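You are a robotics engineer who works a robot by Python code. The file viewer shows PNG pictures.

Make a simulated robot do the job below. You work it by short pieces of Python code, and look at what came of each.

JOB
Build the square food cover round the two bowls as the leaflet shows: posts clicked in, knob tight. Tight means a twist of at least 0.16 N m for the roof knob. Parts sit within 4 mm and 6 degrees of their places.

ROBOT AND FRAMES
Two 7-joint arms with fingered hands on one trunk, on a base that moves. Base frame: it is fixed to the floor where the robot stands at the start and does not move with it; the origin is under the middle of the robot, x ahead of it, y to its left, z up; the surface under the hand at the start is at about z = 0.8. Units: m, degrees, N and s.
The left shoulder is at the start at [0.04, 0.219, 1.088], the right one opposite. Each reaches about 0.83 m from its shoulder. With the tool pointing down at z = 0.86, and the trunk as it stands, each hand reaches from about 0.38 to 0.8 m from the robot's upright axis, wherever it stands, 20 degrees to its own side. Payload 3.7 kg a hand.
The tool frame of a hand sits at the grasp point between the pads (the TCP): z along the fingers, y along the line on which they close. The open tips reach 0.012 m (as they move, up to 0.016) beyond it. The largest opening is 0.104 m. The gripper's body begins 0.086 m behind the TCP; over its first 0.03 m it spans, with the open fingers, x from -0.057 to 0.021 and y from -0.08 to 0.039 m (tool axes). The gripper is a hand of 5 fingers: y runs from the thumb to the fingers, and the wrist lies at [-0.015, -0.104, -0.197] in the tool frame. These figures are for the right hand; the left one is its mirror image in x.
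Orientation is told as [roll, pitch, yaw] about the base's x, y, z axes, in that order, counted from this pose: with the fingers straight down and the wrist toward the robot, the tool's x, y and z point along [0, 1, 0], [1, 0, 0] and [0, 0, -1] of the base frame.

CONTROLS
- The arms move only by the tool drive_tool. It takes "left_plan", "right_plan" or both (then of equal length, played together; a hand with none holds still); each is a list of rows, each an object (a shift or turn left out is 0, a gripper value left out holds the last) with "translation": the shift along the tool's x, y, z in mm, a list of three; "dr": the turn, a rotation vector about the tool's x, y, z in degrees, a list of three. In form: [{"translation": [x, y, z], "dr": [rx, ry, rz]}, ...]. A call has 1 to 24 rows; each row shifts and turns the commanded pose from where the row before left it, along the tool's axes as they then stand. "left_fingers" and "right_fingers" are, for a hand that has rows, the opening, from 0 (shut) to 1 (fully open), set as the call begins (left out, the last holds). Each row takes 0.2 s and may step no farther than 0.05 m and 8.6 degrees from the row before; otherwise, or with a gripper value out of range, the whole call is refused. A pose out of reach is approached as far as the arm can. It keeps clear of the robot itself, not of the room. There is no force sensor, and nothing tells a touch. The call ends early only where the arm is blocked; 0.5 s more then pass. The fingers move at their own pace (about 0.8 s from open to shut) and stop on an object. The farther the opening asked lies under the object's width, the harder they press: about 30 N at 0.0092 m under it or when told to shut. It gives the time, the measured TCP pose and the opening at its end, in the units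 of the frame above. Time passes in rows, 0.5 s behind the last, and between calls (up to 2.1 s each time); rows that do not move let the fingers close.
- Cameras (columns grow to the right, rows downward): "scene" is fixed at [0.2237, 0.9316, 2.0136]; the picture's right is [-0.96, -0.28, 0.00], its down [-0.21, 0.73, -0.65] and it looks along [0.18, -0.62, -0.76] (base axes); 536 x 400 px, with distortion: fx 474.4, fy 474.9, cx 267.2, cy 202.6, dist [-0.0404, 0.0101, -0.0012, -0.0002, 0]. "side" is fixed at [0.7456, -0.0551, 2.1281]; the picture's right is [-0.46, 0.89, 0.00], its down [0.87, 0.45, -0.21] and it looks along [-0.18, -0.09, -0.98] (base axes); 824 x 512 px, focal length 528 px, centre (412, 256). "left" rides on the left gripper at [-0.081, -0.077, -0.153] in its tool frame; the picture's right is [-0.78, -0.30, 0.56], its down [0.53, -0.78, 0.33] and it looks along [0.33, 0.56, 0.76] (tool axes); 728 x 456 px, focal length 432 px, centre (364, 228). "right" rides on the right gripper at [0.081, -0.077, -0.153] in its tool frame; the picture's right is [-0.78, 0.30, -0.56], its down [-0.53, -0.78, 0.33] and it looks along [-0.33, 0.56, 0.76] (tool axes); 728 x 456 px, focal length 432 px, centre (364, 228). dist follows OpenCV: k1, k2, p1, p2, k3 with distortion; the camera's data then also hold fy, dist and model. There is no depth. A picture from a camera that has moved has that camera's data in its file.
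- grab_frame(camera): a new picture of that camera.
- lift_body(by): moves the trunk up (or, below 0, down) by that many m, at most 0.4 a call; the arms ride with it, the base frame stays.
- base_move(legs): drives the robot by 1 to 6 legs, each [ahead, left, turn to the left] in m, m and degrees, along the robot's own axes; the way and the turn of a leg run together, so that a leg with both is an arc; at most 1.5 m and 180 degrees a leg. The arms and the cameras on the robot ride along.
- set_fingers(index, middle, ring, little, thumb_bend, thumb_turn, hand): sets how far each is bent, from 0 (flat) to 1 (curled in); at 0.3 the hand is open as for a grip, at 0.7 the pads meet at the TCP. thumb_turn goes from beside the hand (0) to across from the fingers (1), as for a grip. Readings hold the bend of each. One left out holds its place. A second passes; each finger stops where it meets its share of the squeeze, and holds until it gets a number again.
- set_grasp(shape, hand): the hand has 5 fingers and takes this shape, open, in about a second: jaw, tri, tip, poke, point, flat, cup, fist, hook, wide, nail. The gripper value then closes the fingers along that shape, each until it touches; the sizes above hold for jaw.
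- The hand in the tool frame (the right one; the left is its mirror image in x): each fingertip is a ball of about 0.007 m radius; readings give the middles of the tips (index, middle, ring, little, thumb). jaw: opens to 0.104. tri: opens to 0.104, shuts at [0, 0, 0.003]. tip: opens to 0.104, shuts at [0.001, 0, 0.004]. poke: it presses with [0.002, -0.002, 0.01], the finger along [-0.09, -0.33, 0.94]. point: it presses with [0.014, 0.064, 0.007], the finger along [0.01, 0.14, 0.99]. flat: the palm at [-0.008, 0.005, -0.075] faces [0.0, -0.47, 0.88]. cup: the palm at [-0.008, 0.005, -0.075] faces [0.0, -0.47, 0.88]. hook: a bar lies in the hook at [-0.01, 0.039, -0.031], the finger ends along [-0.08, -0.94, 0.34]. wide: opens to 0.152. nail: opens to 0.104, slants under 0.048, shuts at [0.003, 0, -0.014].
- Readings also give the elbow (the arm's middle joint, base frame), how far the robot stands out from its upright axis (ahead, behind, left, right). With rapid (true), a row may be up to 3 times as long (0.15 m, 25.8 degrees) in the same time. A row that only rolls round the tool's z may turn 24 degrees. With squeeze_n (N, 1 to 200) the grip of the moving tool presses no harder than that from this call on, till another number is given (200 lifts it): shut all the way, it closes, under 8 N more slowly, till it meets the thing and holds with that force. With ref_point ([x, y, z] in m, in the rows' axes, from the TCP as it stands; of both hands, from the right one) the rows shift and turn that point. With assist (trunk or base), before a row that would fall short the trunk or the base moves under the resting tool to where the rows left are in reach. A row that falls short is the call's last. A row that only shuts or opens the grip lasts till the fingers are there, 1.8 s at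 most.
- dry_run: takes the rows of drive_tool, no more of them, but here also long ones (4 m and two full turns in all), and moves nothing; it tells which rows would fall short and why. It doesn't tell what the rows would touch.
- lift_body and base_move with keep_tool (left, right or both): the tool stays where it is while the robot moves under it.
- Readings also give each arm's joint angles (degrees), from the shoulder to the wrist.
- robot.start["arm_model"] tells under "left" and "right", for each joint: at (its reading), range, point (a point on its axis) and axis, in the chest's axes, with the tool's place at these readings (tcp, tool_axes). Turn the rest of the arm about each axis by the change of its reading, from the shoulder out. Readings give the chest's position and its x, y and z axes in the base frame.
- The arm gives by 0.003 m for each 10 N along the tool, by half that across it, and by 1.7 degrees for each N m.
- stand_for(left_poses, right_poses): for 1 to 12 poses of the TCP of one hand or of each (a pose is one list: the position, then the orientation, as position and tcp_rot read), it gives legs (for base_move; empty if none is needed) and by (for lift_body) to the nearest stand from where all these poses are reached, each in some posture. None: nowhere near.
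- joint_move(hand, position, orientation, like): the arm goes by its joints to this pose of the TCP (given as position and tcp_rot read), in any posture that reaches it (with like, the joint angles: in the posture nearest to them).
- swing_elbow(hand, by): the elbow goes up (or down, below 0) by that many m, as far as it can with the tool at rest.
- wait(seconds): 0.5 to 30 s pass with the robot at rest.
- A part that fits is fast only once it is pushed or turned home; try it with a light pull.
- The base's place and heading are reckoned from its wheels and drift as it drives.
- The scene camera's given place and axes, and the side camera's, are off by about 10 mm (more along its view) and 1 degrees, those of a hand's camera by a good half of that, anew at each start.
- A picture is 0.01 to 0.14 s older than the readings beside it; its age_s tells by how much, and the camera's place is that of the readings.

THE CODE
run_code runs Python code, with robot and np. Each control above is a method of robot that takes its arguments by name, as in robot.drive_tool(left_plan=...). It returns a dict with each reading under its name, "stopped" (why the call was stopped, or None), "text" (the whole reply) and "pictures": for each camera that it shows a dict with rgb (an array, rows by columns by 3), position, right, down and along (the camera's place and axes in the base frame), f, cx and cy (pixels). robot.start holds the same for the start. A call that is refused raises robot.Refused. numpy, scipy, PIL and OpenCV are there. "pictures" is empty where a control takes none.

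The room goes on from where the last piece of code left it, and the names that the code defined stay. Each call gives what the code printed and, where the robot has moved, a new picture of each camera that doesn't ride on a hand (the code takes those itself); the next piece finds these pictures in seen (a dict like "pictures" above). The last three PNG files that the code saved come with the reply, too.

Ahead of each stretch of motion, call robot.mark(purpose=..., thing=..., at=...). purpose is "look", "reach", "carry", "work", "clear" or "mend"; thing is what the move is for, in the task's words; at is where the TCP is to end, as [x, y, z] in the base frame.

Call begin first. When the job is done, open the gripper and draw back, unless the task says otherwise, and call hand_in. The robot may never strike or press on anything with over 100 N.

Request:
begin()

```text
The code runs in /workdir/runs/start0.
clock: 0.0
left_position: [0.5892, 0.0191, 1.0287]
left_tcp_rot: [0.1, 0.1, 0.0]
left_finger_gap: 0.1036
left_shape: jaw
left_bend: [0.3, 0.3, 0.3, 0.3, 0.3, 0.97]
left_fingertips: [[-0.0056, 0.0579, 0.0029], [0.0119, 0.0594, 0.0039], [0.0274, 0.0591, 0.0005], [0.0433, 0.0577, -0.0185], [0.0001, -0.0589, 0.0015]]
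left_joint angles: [86.0, 9.2, -55.7, 77.9, 44.1, -101.2, 51.2]
left_elbow: [0.3529, 0.2533, 1.0765]
right_position: [0.3765, -0.4333, 1.0867]
right_tcp_rot: [0.0, 0.1, 0.0]
right_finger_gap: 0.1038
right_shape: jaw
right_bend: [0.3, 0.3, 0.3, 0.3, 0.3, 0.97]
right_fingertips: [[0.0058, 0.0582, 0.0033], [-0.0116, 0.0587, 0.0038], [-0.0282, 0.0591, -0.0001], [-0.0434, 0.0574, -0.0195], [-0.0003, -0.0591, 0.0019]]
right_joint angles: [50.8, 83.2, -5.0, 110.9, 86.9, -100.7, 21.7]
right_elbow: [0.0811, -0.5343, 1.0783]
trunk travel left (down, up): [-0.325, 0.146]
robot x, y, heading: [0.0033, -0.0005, 0.0]
stands out: [0.666, 0.387, 0.327, 0.602]
chest position: [0.0008, -0.0022, 1.0882]
chest axes: [[1.0, 0.0, -0.0016], [0.0, 1.0, 0.002], [0.0016, -0.002, 1.0]]
at 0 s; pictures: scene, side
```

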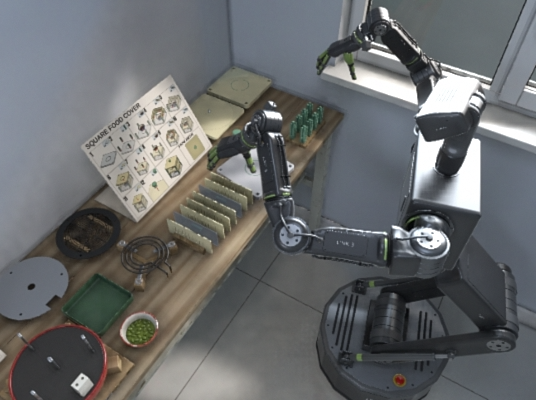

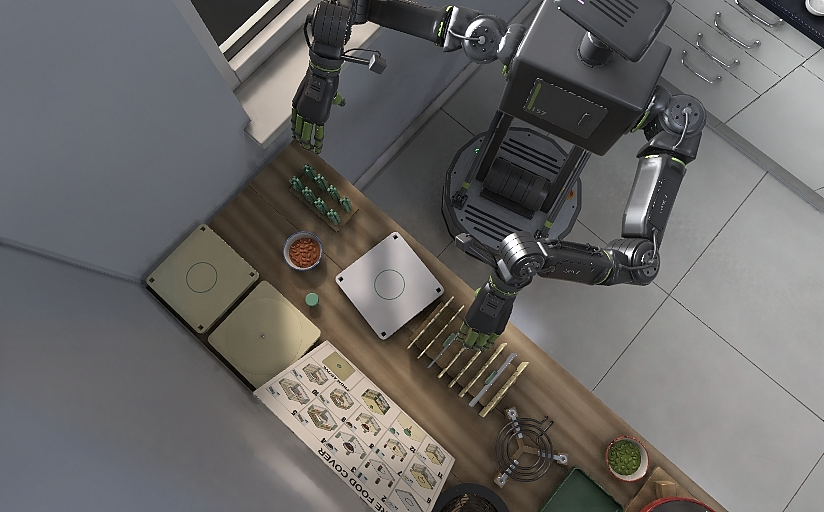

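```python
from PIL import Image
import cv2, json
print(robot.start.keys())
P={}
for c in ['scene','side','left','right']:
    r=robot.grab_frame(camera=c)
    p=r['pictures'][c]; P[c]=p
    print(c,{k:v for k,v in p.items() if k!='rgb'})
    Image.fromarray(p['rgb']).save(f'{c}0.png')
print(robot.start['arm_model'])
def up(rgb,box,s,name,rot=0):
    x0,y0,x1,y1=box
    im=Image.fromarray(rgb[y0:y1,x0:x1]).resize((int((x1-x0)*s),int((y1-y0)*s)),Image.LANCZOS)
    if rot: im=im.rotate(rot,expand=True,resample=Image.BICUBIC)
    im.save(name)
up(P['scene']['rgb'],(70,60,230,230),6,'a.png')
```

```text
dict_keys(['stopped', 'text', 'clock', 'left_position', 'left_tcp_rot', 'left_finger_gap', 'left_shape', 'left_bend', 'left_fingertips', 'left_joint angles', 'left_elbow', 'right_position', 'right_tcp_rot', 'right_finger_gap', 'right_shape', 'right_bend', 'right_fingertips', 'right_joint angles', 'right_elbow', 'trunk travel left (down, up)', 'robot x, y, heading', 'stands out', 'chest position', 'chest axes', 'pictures', 'arm_model'])
scene {'position': array([0.2237, 0.9316, 2.0136]), 'right': array([-0.9592, -0.2827,  0.    ]), 'down': array([-0.2148,  0.7289, -0.65  ]), 'along': array([ 0.1837, -0.6235, -0.7599]), 'f': 474.4, 'cx': 267.2, 'cy': 202.6, 'fy': 474.9, 'dist': array([-0.0404,  0.0101, -0.0012, -0.0002,  0.    ]), 'model': 'radial', 'age_s': 0.087}
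side {'position': array([ 0.7456, -0.0551,  2.1281]), 'right': array([-0.4574,  0.8893,  0.    ]), 'down': array([ 0.8701,  0.4476, -0.2062]), 'along': array([-0.1834, -0.0943, -0.9785]), 'f': 528.1, 'cx': 412.0, 'cy': 256.0, 'age_s': 0.057}
left {'position': array([ 0.5127, -0.0638,  1.1811]), 'right': array([-0.297 , -0.775 , -0.5578]), 'down': array([-0.7765,  0.536 , -0.3312]), 'along': array([ 0.5556,  0.3348, -0.761 ]), 'f': 432.3, 'cx': 364.0, 'cy': 228.0, 'age_s': 0.024}
right {'position': array([ 0.3004, -0.3527,  1.2403]), 'right': array([ 0.2958, -0.7775,  0.5549]), 'down': array([-0.7774, -0.5335, -0.3331]), 'along': array([ 0.5551, -0.3329, -0.7623]), 'f': 432.3, 'cx': 364.0, 'cy': 228.0, 'age_s': 0.045}
{'left': {'at': [86.02, 9.15, -55.7, 77.88, 44.11, -101.24, 51.22], 'range': [[-66.0, 170.0], [-23.0, 147.0], [-147.0, 147.0], [2.0, 144.0], [-164.0, 164.0], [-115.0, 115.0], [-172.0, 172.0]], 'point': [[0.0383, 0.1528, 0.0003], [0.0383, 0.2213, 0.0002], [0.132, 0.2364, -0.0062], [0.3541, 0.2554, -0.01], [0.4076, 0.1905, 0.0358], [0.4817, 0.0386, 0.141], [0.5149, 0.0384, 0.0972]], 'axis': [[0.0, -1.0, 0.002], [0.0678, 0.002, 0.9977], [-0.985, -0.1589, 0.0673], [0.0334, -0.558, -0.8292], [-0.3724, 0.763, -0.5284], [-0.6216, -0.6278, -0.4684], [-0.6034, 0.0024, 0.7975]], 'slides': [False, False, False, False, False, False, False], 'tcp': [0.5865, 0.023, -0.056], 'tool_axes': [[-0.0001, 1.0, -0.0031], [1.0, 0.0002, 0.0019], [0.0019, -0.0031, -1.0]]}, 'right': {'at': [50.81, 83.2, -4.96, 110.93, 86.89, -100.67, 21.71], 'range': [[-66.0, 170.0], [-23.0, 147.0], [-147.0, 147.0], [2.0, 144.0], [-164.0, 164.0], [-115.0, 115.0], [-172.0, 172.0]], 'point': [[0.0383, -0.1485, 0.0009], [0.0383, -0.217, 0.0011], [0.047, -0.3115, -0.0058], [0.0814, -0.5318, -0.0076], [0.1458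, -0.516, 0.0615], [0.2685, -0.4431, 0.2004], [0.3017, -0.4433, 0.1566]], 'axis': [[0.0, -1.0, 0.002], [-0.6307, -0.0015, -0.7761], [0.0919, -0.9931, -0.0727], [-0.7132, -0.1167, 0.6912], [0.6162, 0.3657, 0.6976], [0.2949, -0.9284, 0.2262], [0.6035, -0.0025, -0.7973]], 'slides': [False, False, False, False, False, False, False], 'tcp': [0.3733, -0.4288, 0.0033], 'tool_axes': [[0.0, 1.0, -0.0031], [1.0, 0.0, 0.0021], [0.0021, -0.0031, -1.0]]}}
at 0 s; pictures: left0.png, right0.png, a.png
```

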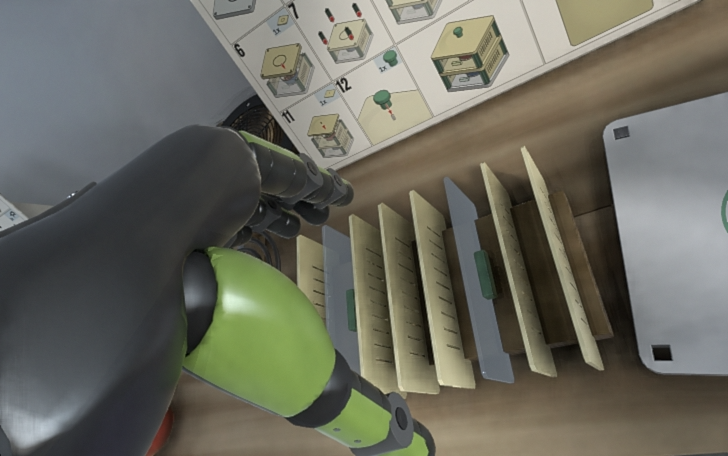

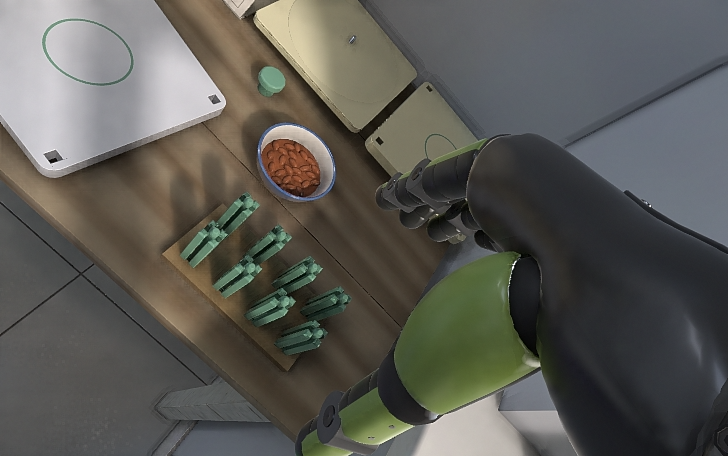

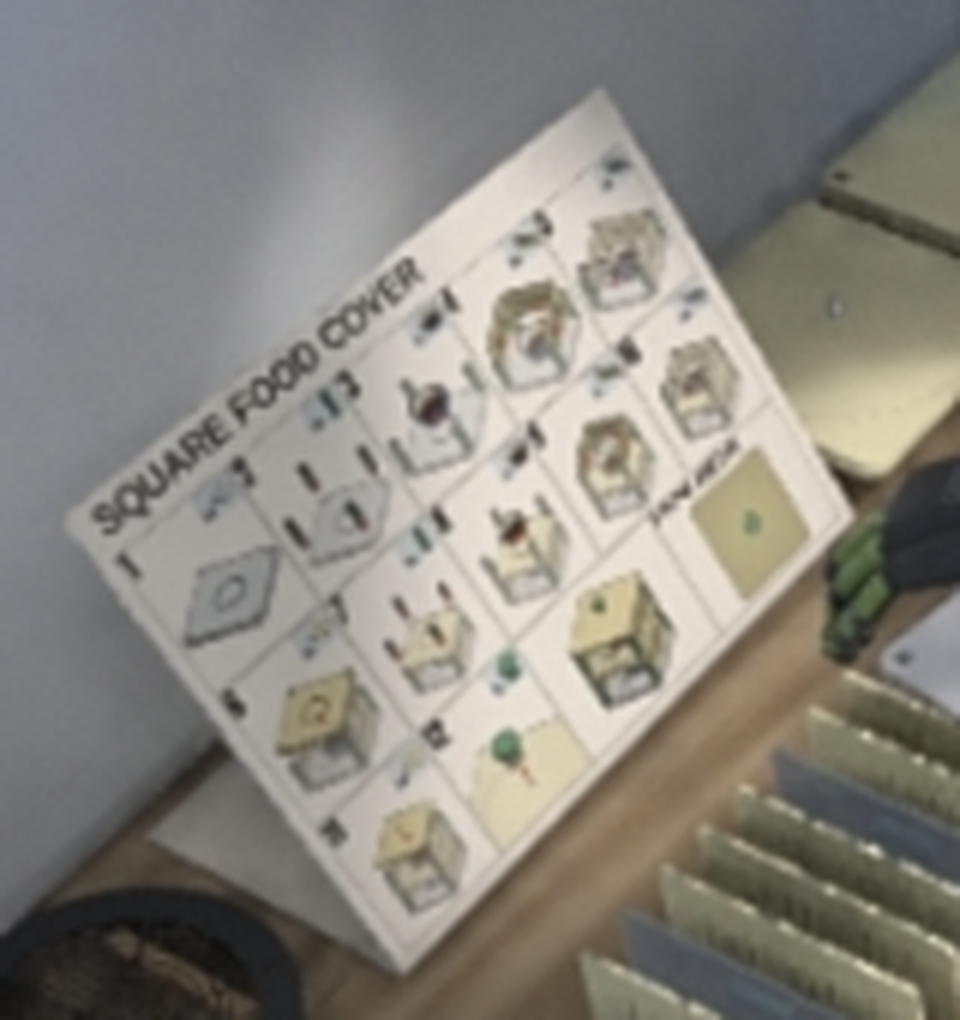

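```python
up(P['side']['rgb'],(240,330,470,512),5,'a.png',rot=140)
up(P['side']['rgb'],(130,130,560,440),3,'b.png')
up(P['left']['rgb'],(180,0,728,200),2.5,'c.png')
```

```text
at 0 s; pictures: a.png, b.png, c.png
```

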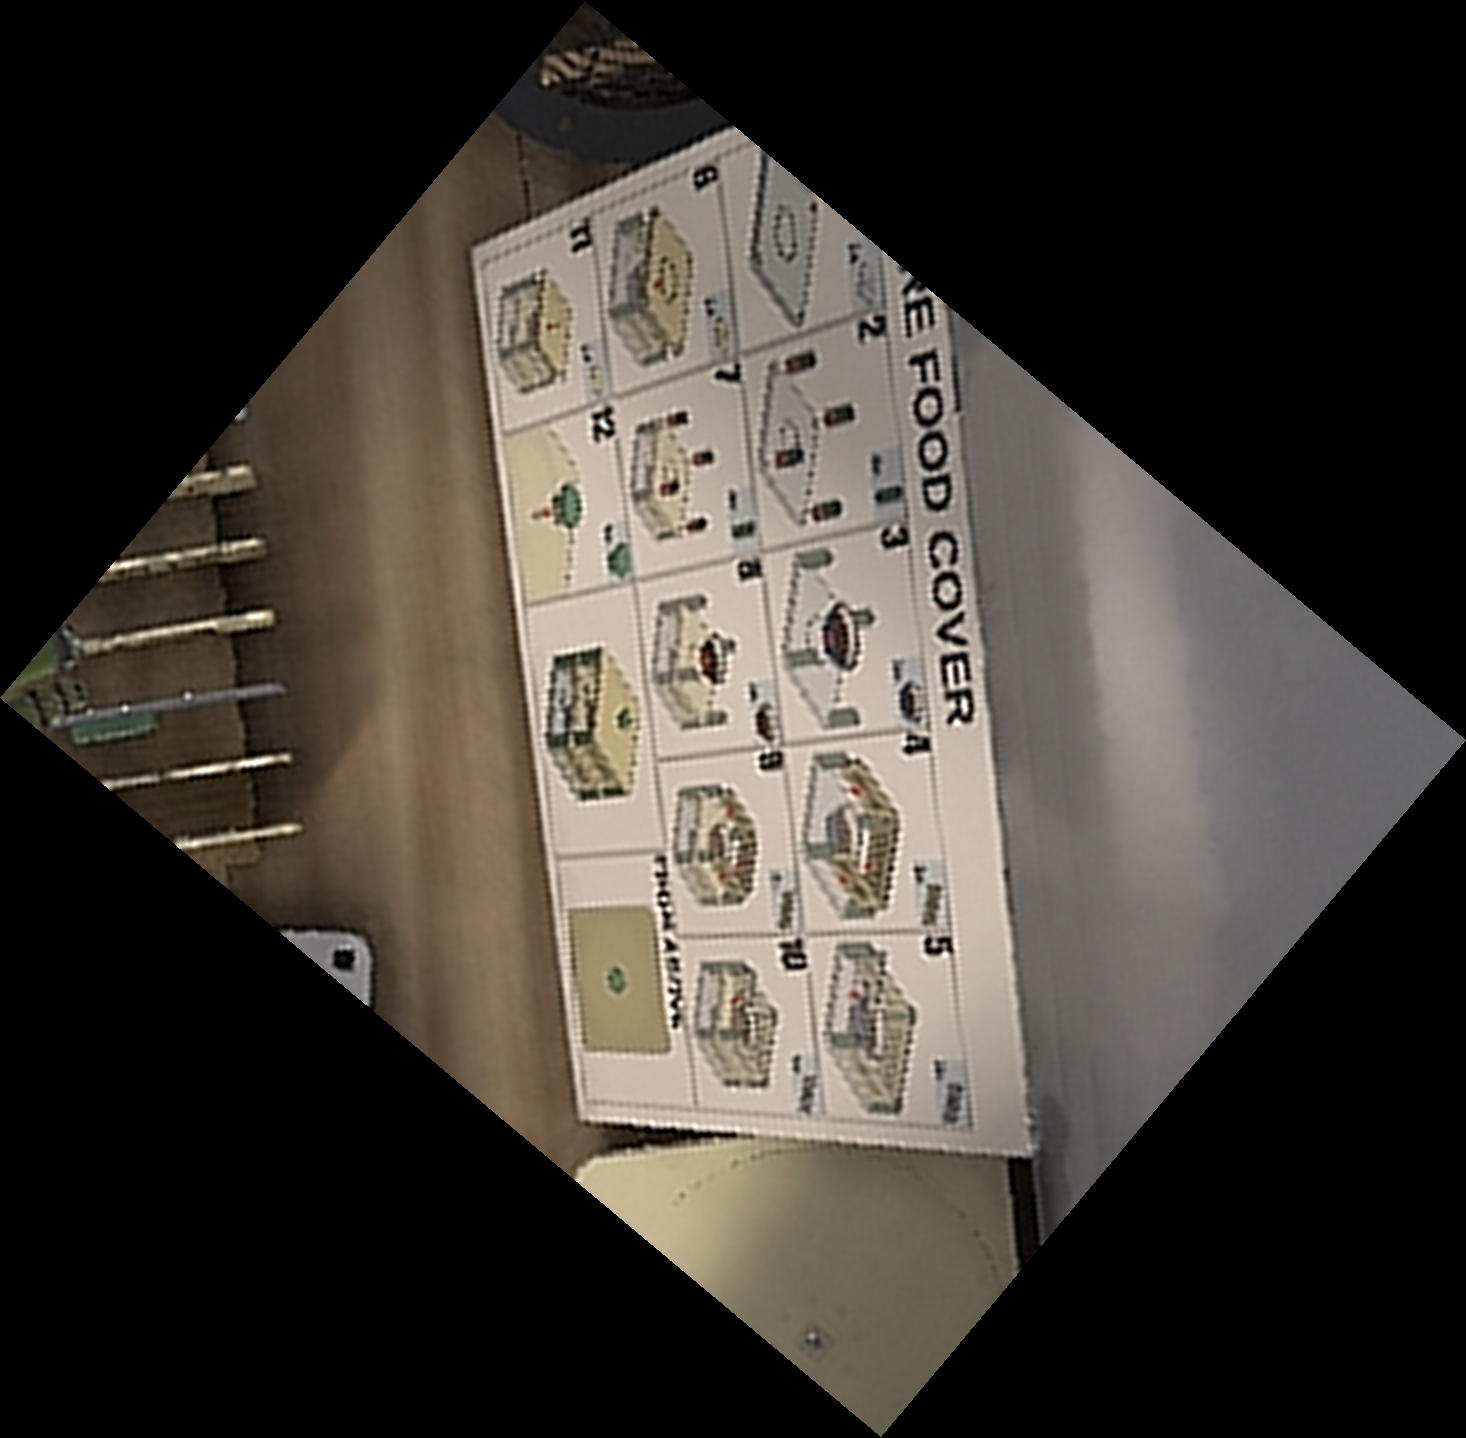

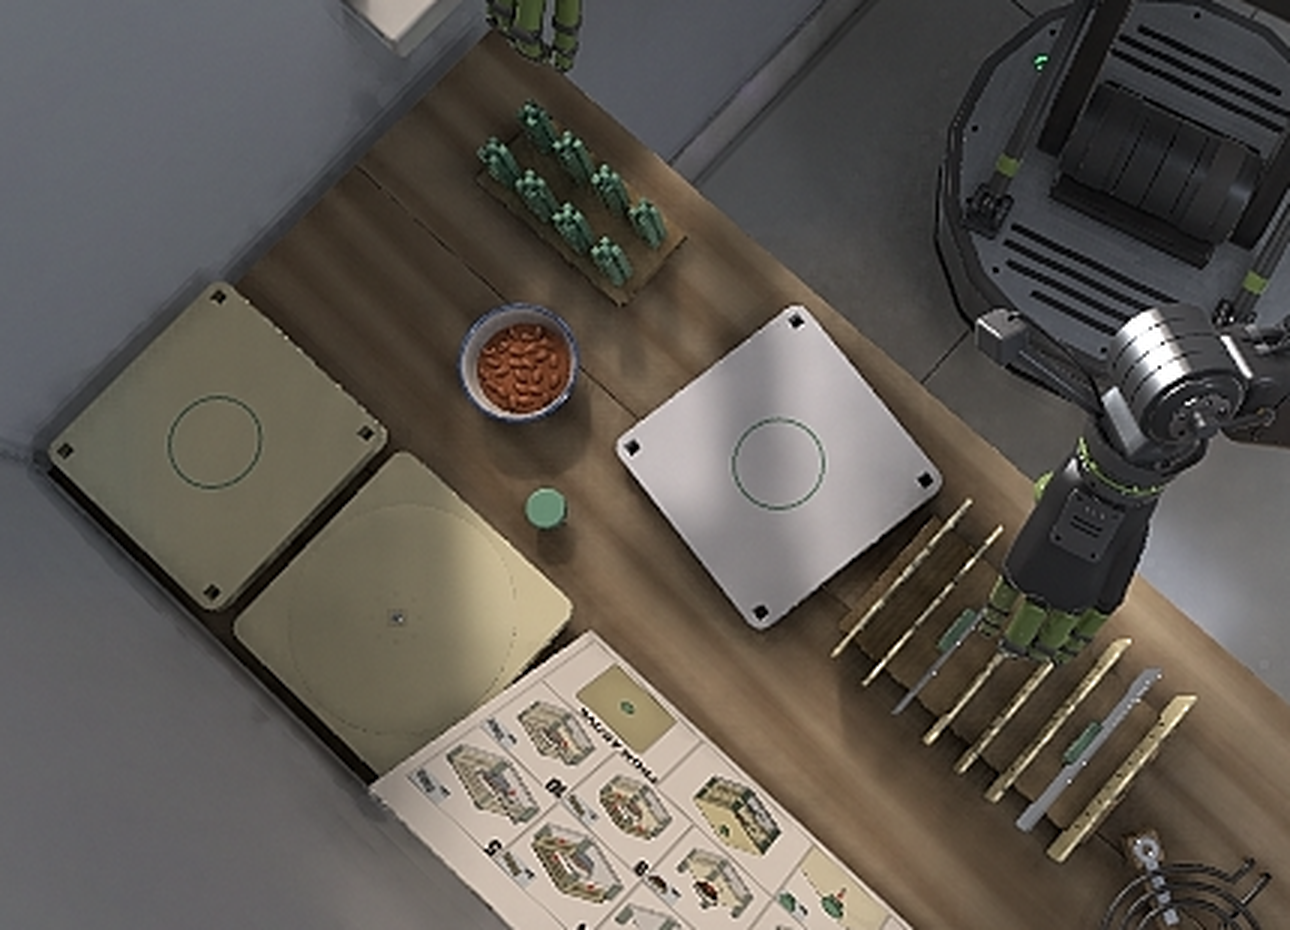

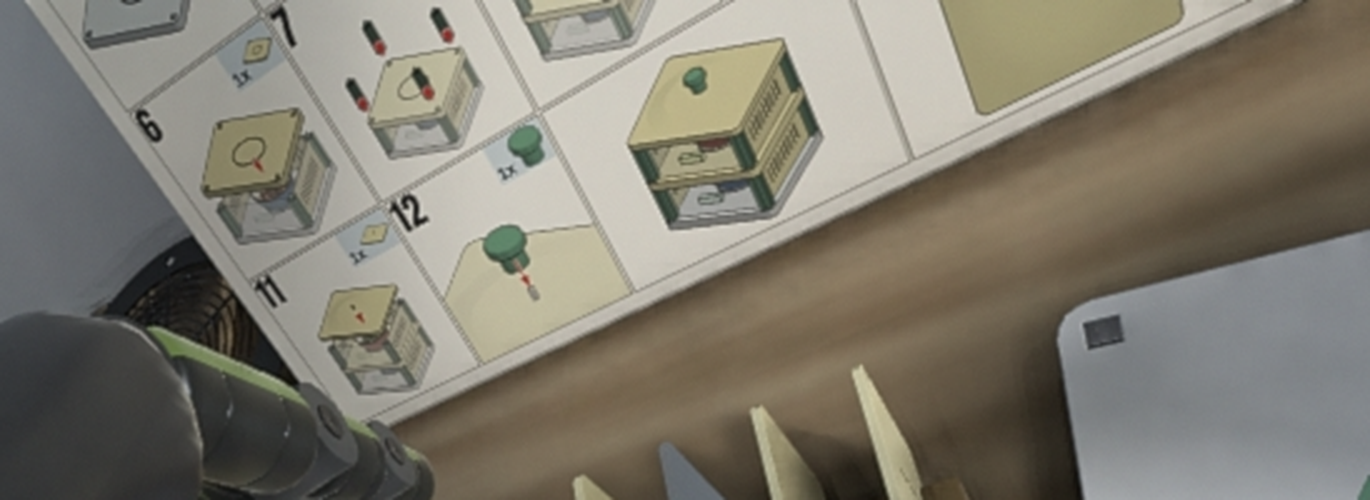

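```python
from scipy.spatial.transform import Rotation as Rot
from scipy.optimize import least_squares
from PIL import ImageDraw
np.set_printoptions(precision=4,suppress=True,linewidth=150)
def camR(p): return np.array([p['right'],p['down'],p['along']])
def proj(p,X):
    X=np.asarray(X,float); Y=(X-p['position'])@camR(p).T
    x=Y[...,0]/Y[...,2]; y=Y[...,1]/Y[...,2]
    if 'dist' in p:
        k1,k2,p1,p2,k3=p['dist']; r2=x*x+y*y; k=1+k1*r2+k2*r2*r2+k3*r2**3
        x,y=x*k+2*p1*x*y+p2*(r2+2*x*x), y*k+p1*(r2+2*y*y)+2*p2*x*y
    return np.stack([p['f']*x+p['cx'],p.get('fy',p['f'])*y+p['cy']],-1)
def ray(p,uv):
    x=(uv[0]-p['cx'])/p['f']; y=(uv[1]-p['cy'])/p.get('fy',p['f'])
    if 'dist' in p:
        x,y=cv2.undistortPoints(np.array([[[x,y]]],float),np.eye(3),np.array(p['dist']))[0,0]
    d=camR(p).T@np.array([x,y,1]); return d/np.linalg.norm(d)
def onz(p,uv,z):
    d=ray(p,uv); return p['position']+d*(z-p['position'][2])/d[2]
def tri(obs):
    A=np.zeros((3,3));b=np.zeros(3)
    for p,uv in obs:
        d=ray(p,uv);M=np.eye(3)-np.outer(d,d);A+=M;b+=M@p['position']
    X=np.linalg.solve(A,b)
    return X,[np.round(proj(p,X)-np.array(uv),1) for p,uv in obs]
def ortho(p,z,xr,yr,res,name=None,grid=0.05):
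    # up = +x, left=+y
    xs=np.arange(xr[1],xr[0],-res); ys=np.arange(yr[1],yr[0],-res)
    XX,YY=np.meshgrid(xs,ys,indexing='ij')
    uv=proj(p,np.stack([XX,YY,np.full_like(XX,z)],-1)).astype(np.float32)-0.5
    im=Image.fromarray(cv2.remap(p['rgb'],uv[...,0],uv[...,1],cv2.INTER_CUBIC))
    if grid:
        d=ImageDraw.Draw(im,'RGBA')
        for x in np.arange(np.ceil(xr[0]/grid)*grid,xr[1],grid):
            r=(xr[1]-x)/res; d.line([(0,r),(im.width,r)],fill=(255,255,0,60)); d.text((2,r),f'{x:.3f}',fill=(255,255,0))
        for y in np.arange(np.ceil(yr[0]/grid)*grid,yr[1],grid):
            c=(yr[1]-y)/res; d.line([(c,0),(c,im.height)],fill=(255,255,0,60)); d.text((c,2),f'{y:.3f}',fill=(255,255,0))
    if name: im.save(name)
    return im
ortho(P['side'],0.8,(0.2,1.15),(-0.8,0.8),0.001,'a.png',0.1)
ortho(P['scene'],0.8,(0.2,1.15),(-0.8,0.8),0.001,'b.png',0.1)
ortho(P['right'],0.8,(0.25,0.95),(-0.8,0.0),0.0007,'c.png',0.1)
```

```text
at 0 s; pictures: a.png, b.png, c.png
```

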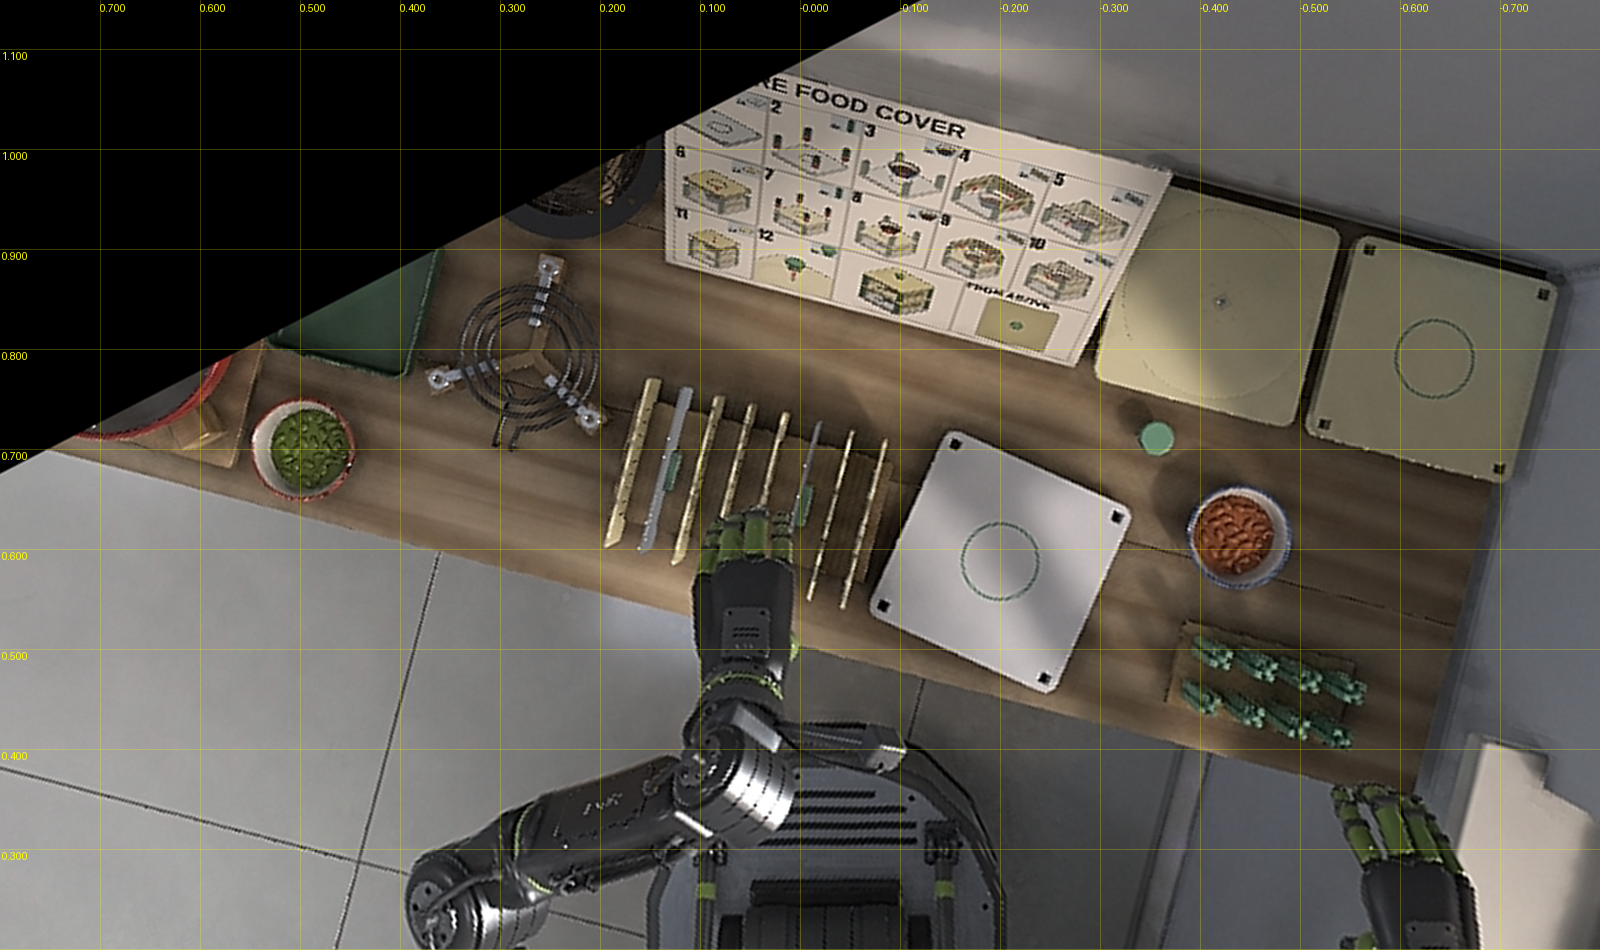

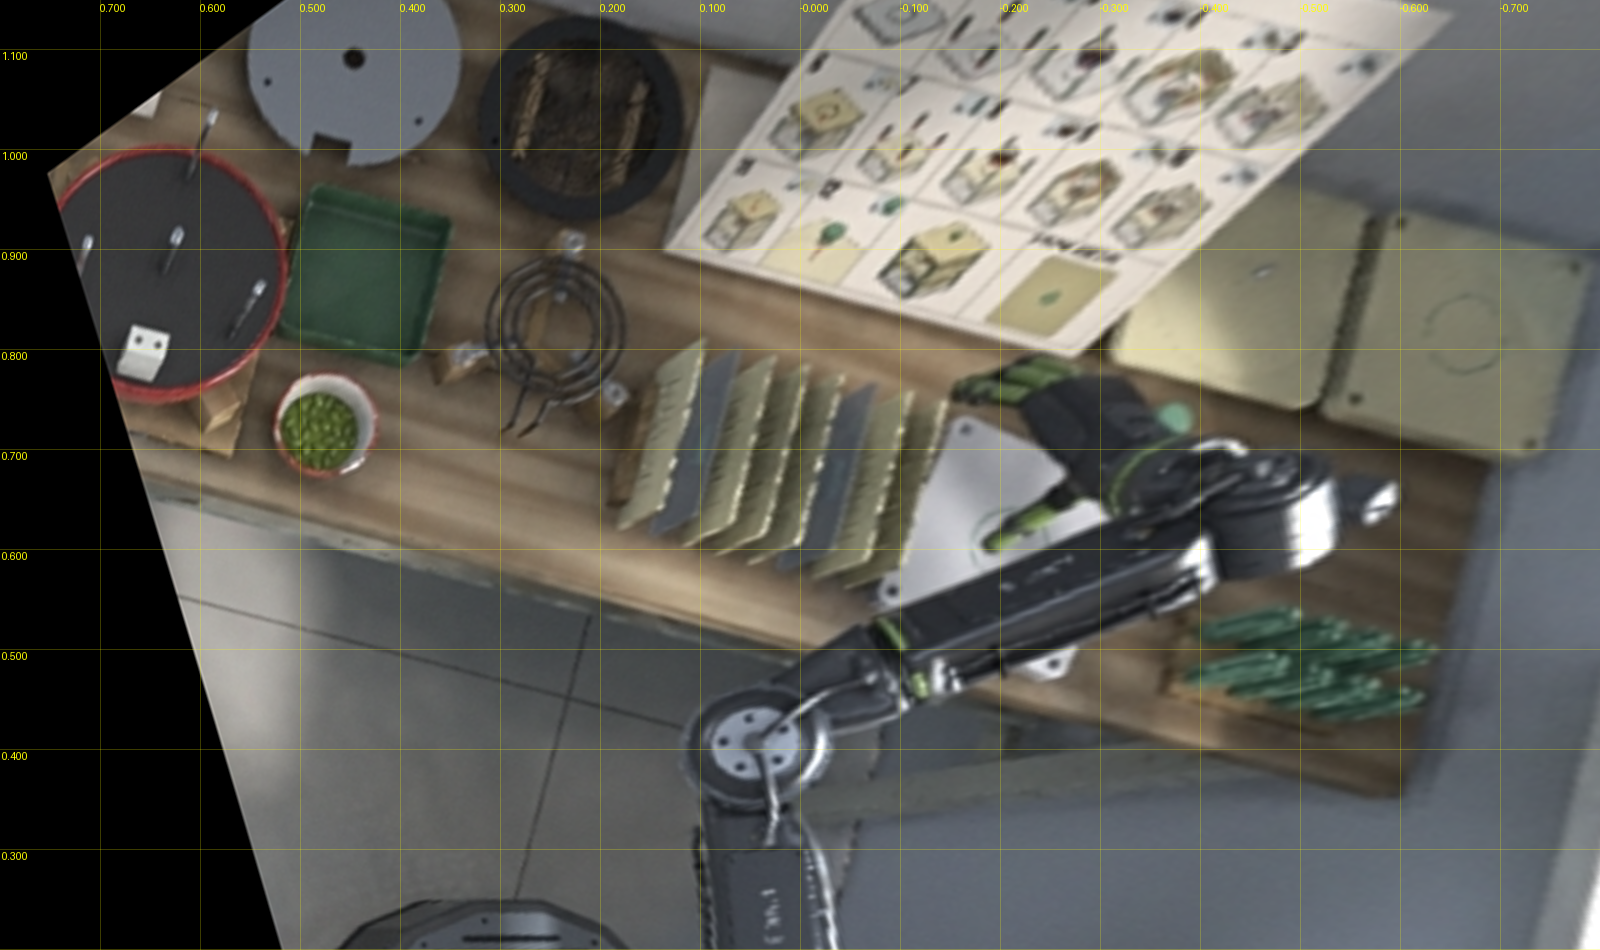

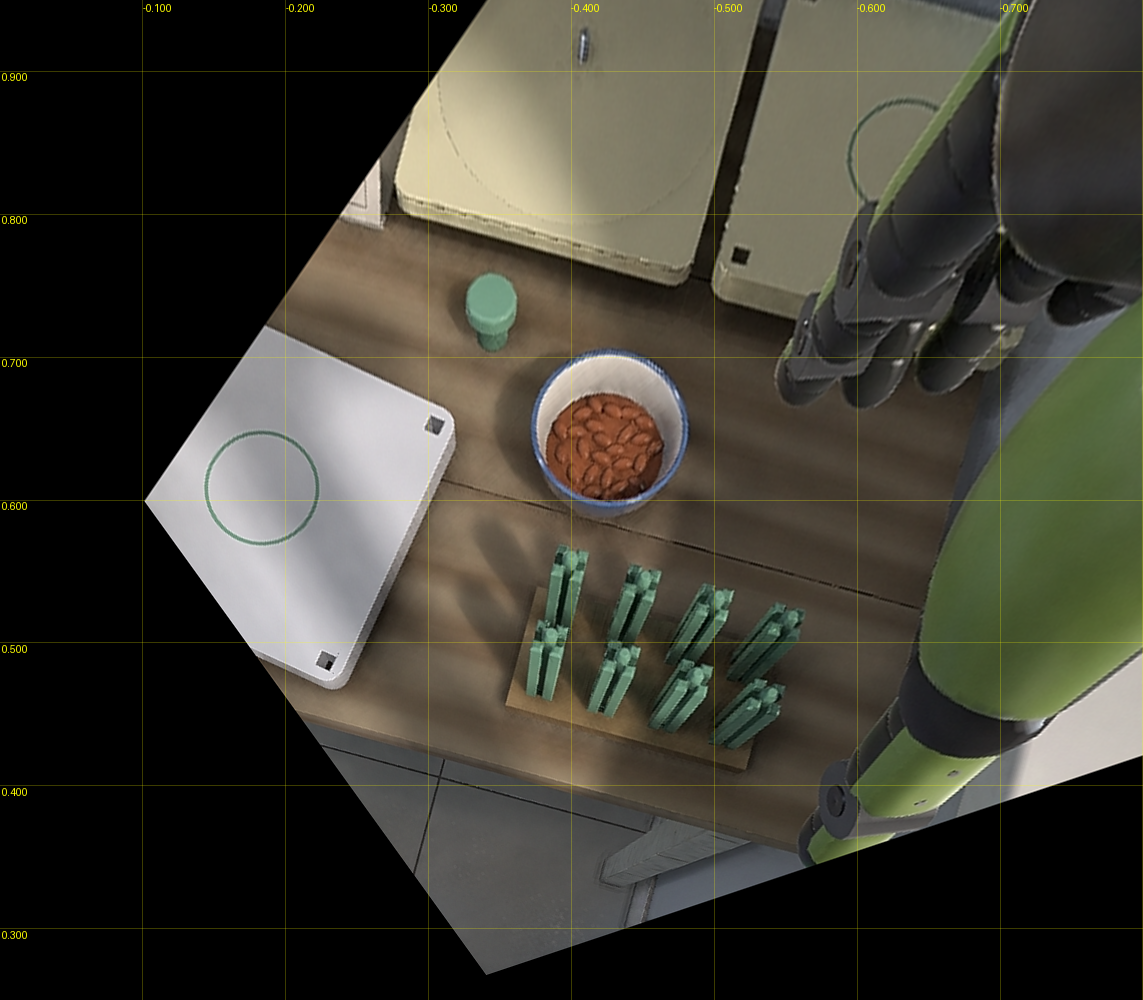

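```python
up(P['right']['rgb'],(150,170,370,380),6,'a.png')
up(P['left']['rgb'],(280,100,728,420),3.2,'b.png')
up(P['right']['rgb'],(180,0,480,220),4.5,'c.png')
```

```text
at 0 s; pictures: a.png, b.png, c.png
```

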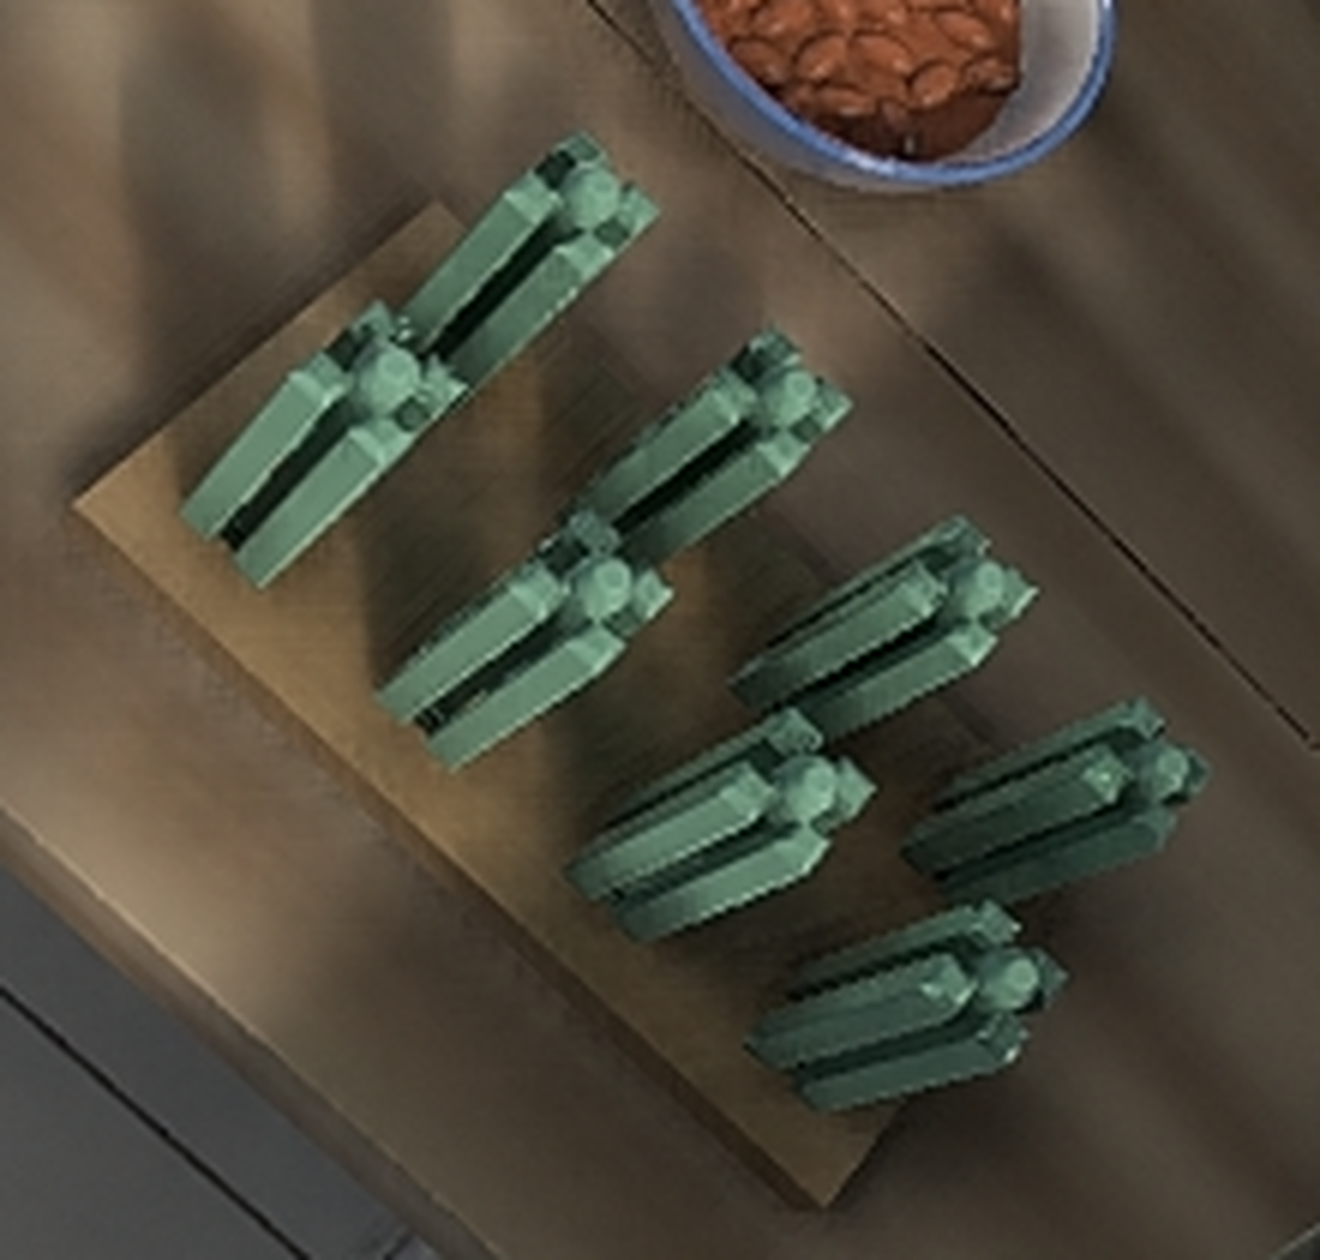

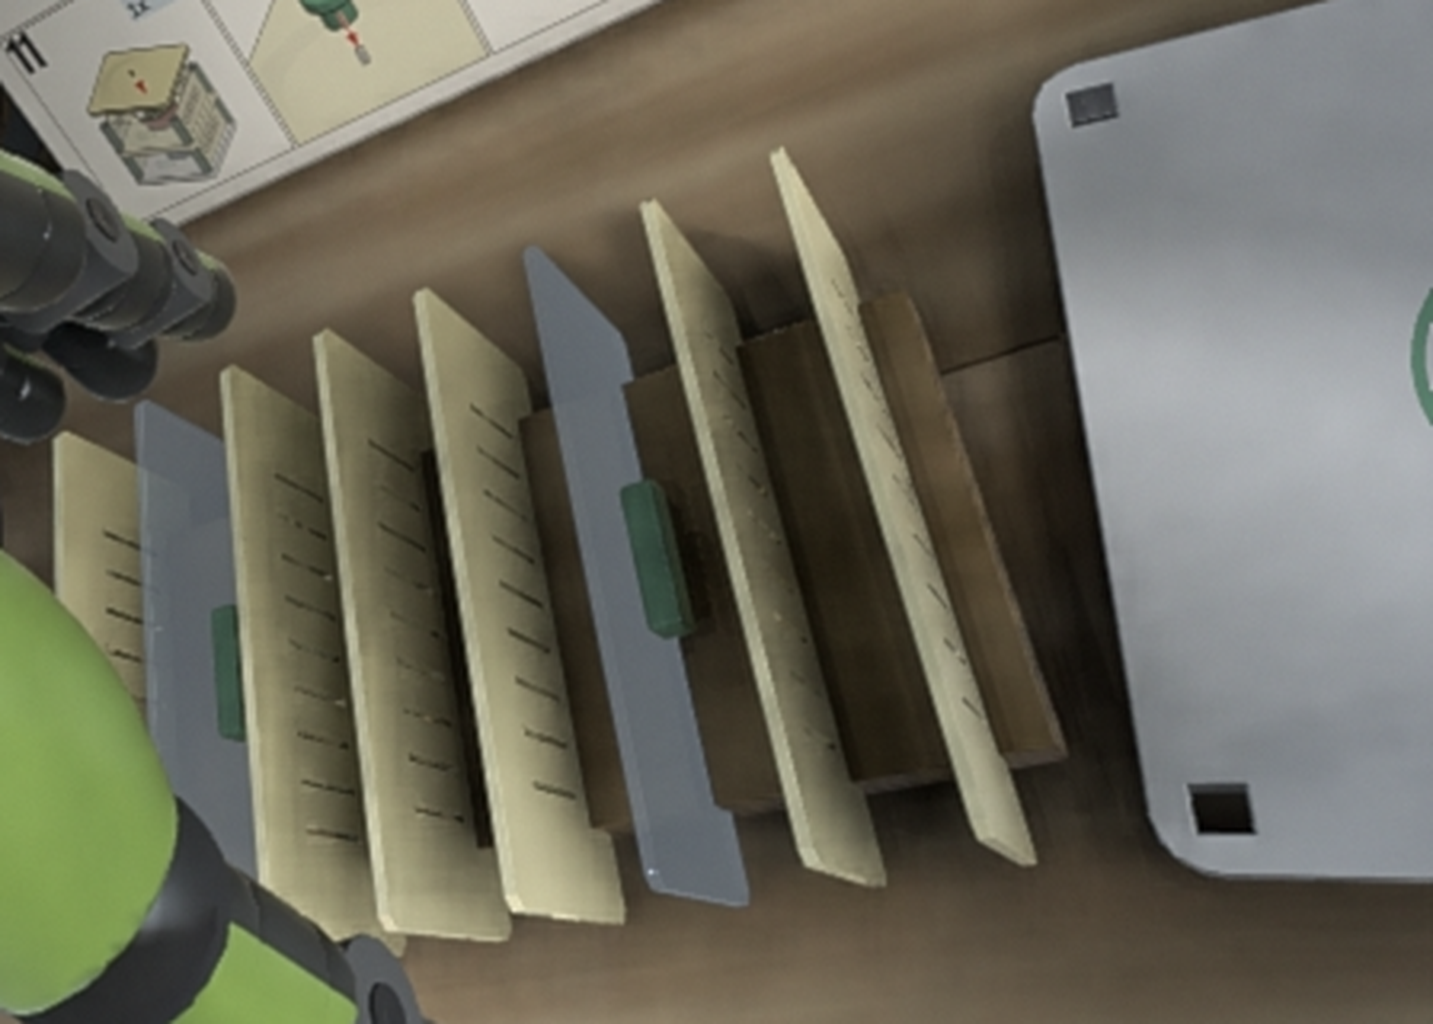

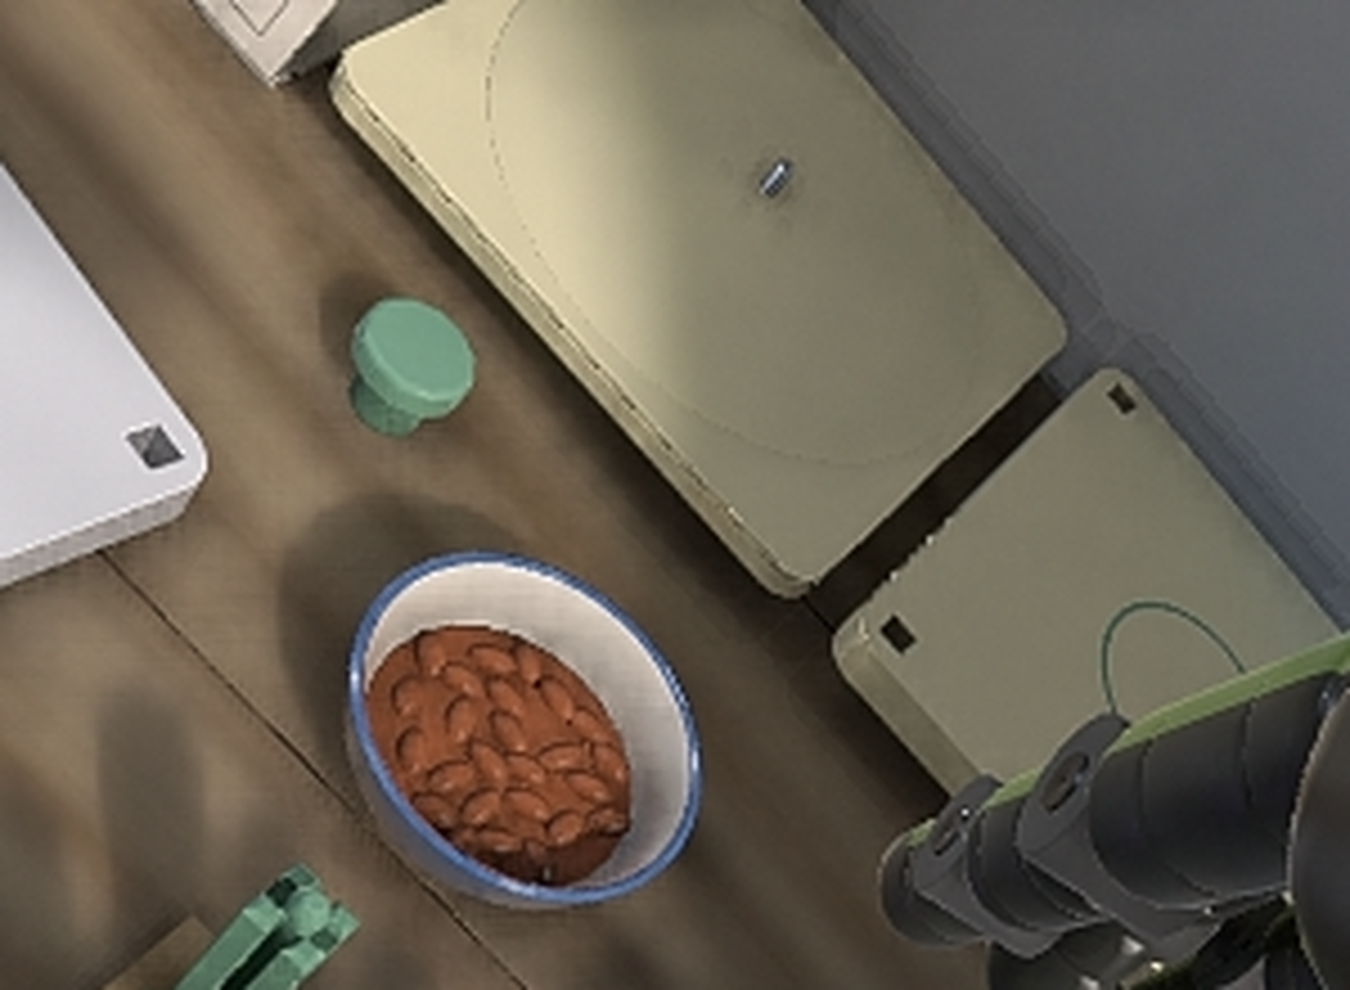

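```python
def crops(items,name,half=16,s=10,cols=5):
    # items: (pic,(u,v),label)
    n=len(items); rows=(n+cols-1)//cols; W=2*half*s
    out=Image.new('RGB',(cols*(W+6),rows*(W+6)),(255,255,255))
    for i,(p,(u,v),lab) in enumerate(items):
        u0,v0=int(round(u))-half,int(round(v))-half
        im=Image.fromarray(p['rgb']).crop((u0,v0,u0+2*half,v0+2*half)).resize((W,W),Image.BICUBIC)
        d=ImageDraw.Draw(im,'RGBA')
        st=5 if half<=20 else 10
        for k in range(2*half):
            if (u0+k)%st==0: d.line([(k*s,0),(k*s,8)],fill=(255,255,0)); d.text((k*s+1,8),str(u0+k),fill=(255,255,0))
            if (v0+k)%st==0: d.line([(0,k*s),(8,k*s)],fill=(255,255,0)); d.text((9,k*s-5),str(v0+k),fill=(255,255,0))
        x,y=(u-u0)*s,(v-v0)*s
        d.line([(x-6,y),(x+6,y)],fill=(255,0,0)); d.line([(x,y-6),(x,y+6)],fill=(255,0,0))
        d.text((W//3,W-14),lab,fill=(0,255,255))
        out.paste(im,((i%cols)*(W+6),(i//cols)*(W+6)))
    out.save(name)
def darkc(p,uv,r=6):
    g=p['rgb'].astype(float).mean(2); u,v=uv
    for it in range(3):
        u0,v0=int(round(u))-r,int(round(v))-r
        w=g[v0:v0+2*r,u0:u0+2*r]
        bg=np.median(np.r_[w[0],w[-1],w[:,0],w[:,-1]])
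        m=np.clip((bg*0.9-w)/(bg*0.25),0,1)
        yy,xx=np.mgrid[0:2*r,0:2*r]
        u=u0+0.5+(m*xx).sum()/m.sum(); v=v0+0.5+(m*yy).sum()/m.sum()
    return (round(u,2),round(v,2))
S,C,L,R_=P['side'],P['scene'],P['left'],P['right']
O0={}
for n,uv in dict(bNR=(395.3,237),bFR=(340.7,279),bFL=(383.5,333.7),bNL=(438.3,290.3),dNR=(202.7,229.3),dNL=(252,274.3),dFL=(200.7,327.3),dFR=(152,280.5)).items():
    O0[('side',n)]=darkc(S,uv,4)
for n,uv,r in [('bNR',(53,156),12),('bFR',(214,99),9),('dNL',(379.5,141),6),('dFL',(429.5,88.5),5)]:
    O0[('right',n)]=darkc(R_,uv,r)
for n,uv,r in [('bFL',(621.5,132.5),11),('bNL',(661.5,353),14)]:
    O0[('left',n)]=darkc(L,uv,r)
for n,X in dict(bFL=(0.72,-0.165,0.8),bNL=(0.558,-0.092,0.8),bNR=(0.486,-0.253,0.8),dNL=(0.75,-0.556,.8),dFL=(0.927,-0.6,.8),dFR=(0.882,-0.774,.8),dNR=(0.705,-0.731,.8)).items():
    O0[('scene',n)]=darkc(C,proj(C,X),3)
crops([(P[c],uv,c+' '+n) for (c,n),uv in O0.items()],'a.png',half=14,s=9,cols=6)
for n in ['bNR','bFR','bFL','bNL','dNR','dNL','dFL','dFR']:
    ob=[(P[c],uv) for (c,m),uv in O0.items() if m==n]
    print(n,tri(ob))
ortho(S,0.0,(-0.8,1.0),(-1.2,1.2),0.002,'b.png',0.2)
up(C['rgb'],(270,0,536,200),5,'c.png')
```

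```text
bNR (array([ 0.4797, -0.2363,  0.8209]), [array([1.1, 2.1]), array([3.7, 0.7]), array([ 1.5, -0.5])])
bFR (array([ 0.6349, -0.3095,  0.8287]), [array([0.8, 0.1]), array([1.8, 0.6])])
bFL (array([ 0.7114, -0.1516,  0.8152]), [array([-0.1,  2.2]), array([-1.3, -1.4]), array([ 1.9, -0. ])])
bNL (array([ 0.5519, -0.0784,  0.8034]), [array([0.4, 3.1]), array([ 0.6, -1.4]), array([ 2.4, -0.5])])
dNR (array([ 0.6863, -0.6722,  0.8527]), [array([0. , 1.1]), array([ 0.7, -0.2])])
dNL (array([ 0.7315, -0.5059,  0.8378]), [array([0.6, 2.6]), array([1.4, 0.5]), array([ 1.4, -0.3])])
dFL (array([ 0.9038, -0.5495,  0.8315]), [array([0.8, 3.5]), array([-3.6,  2.7]), array([ 1.2, -2.4])])
dFR (array([ 0.8557, -0.7101,  0.8584]), [array([-0. ,  2.3]), array([ 1.3, -0.3])])
at 0 s; pictures: a.png, b.png, c.png
```

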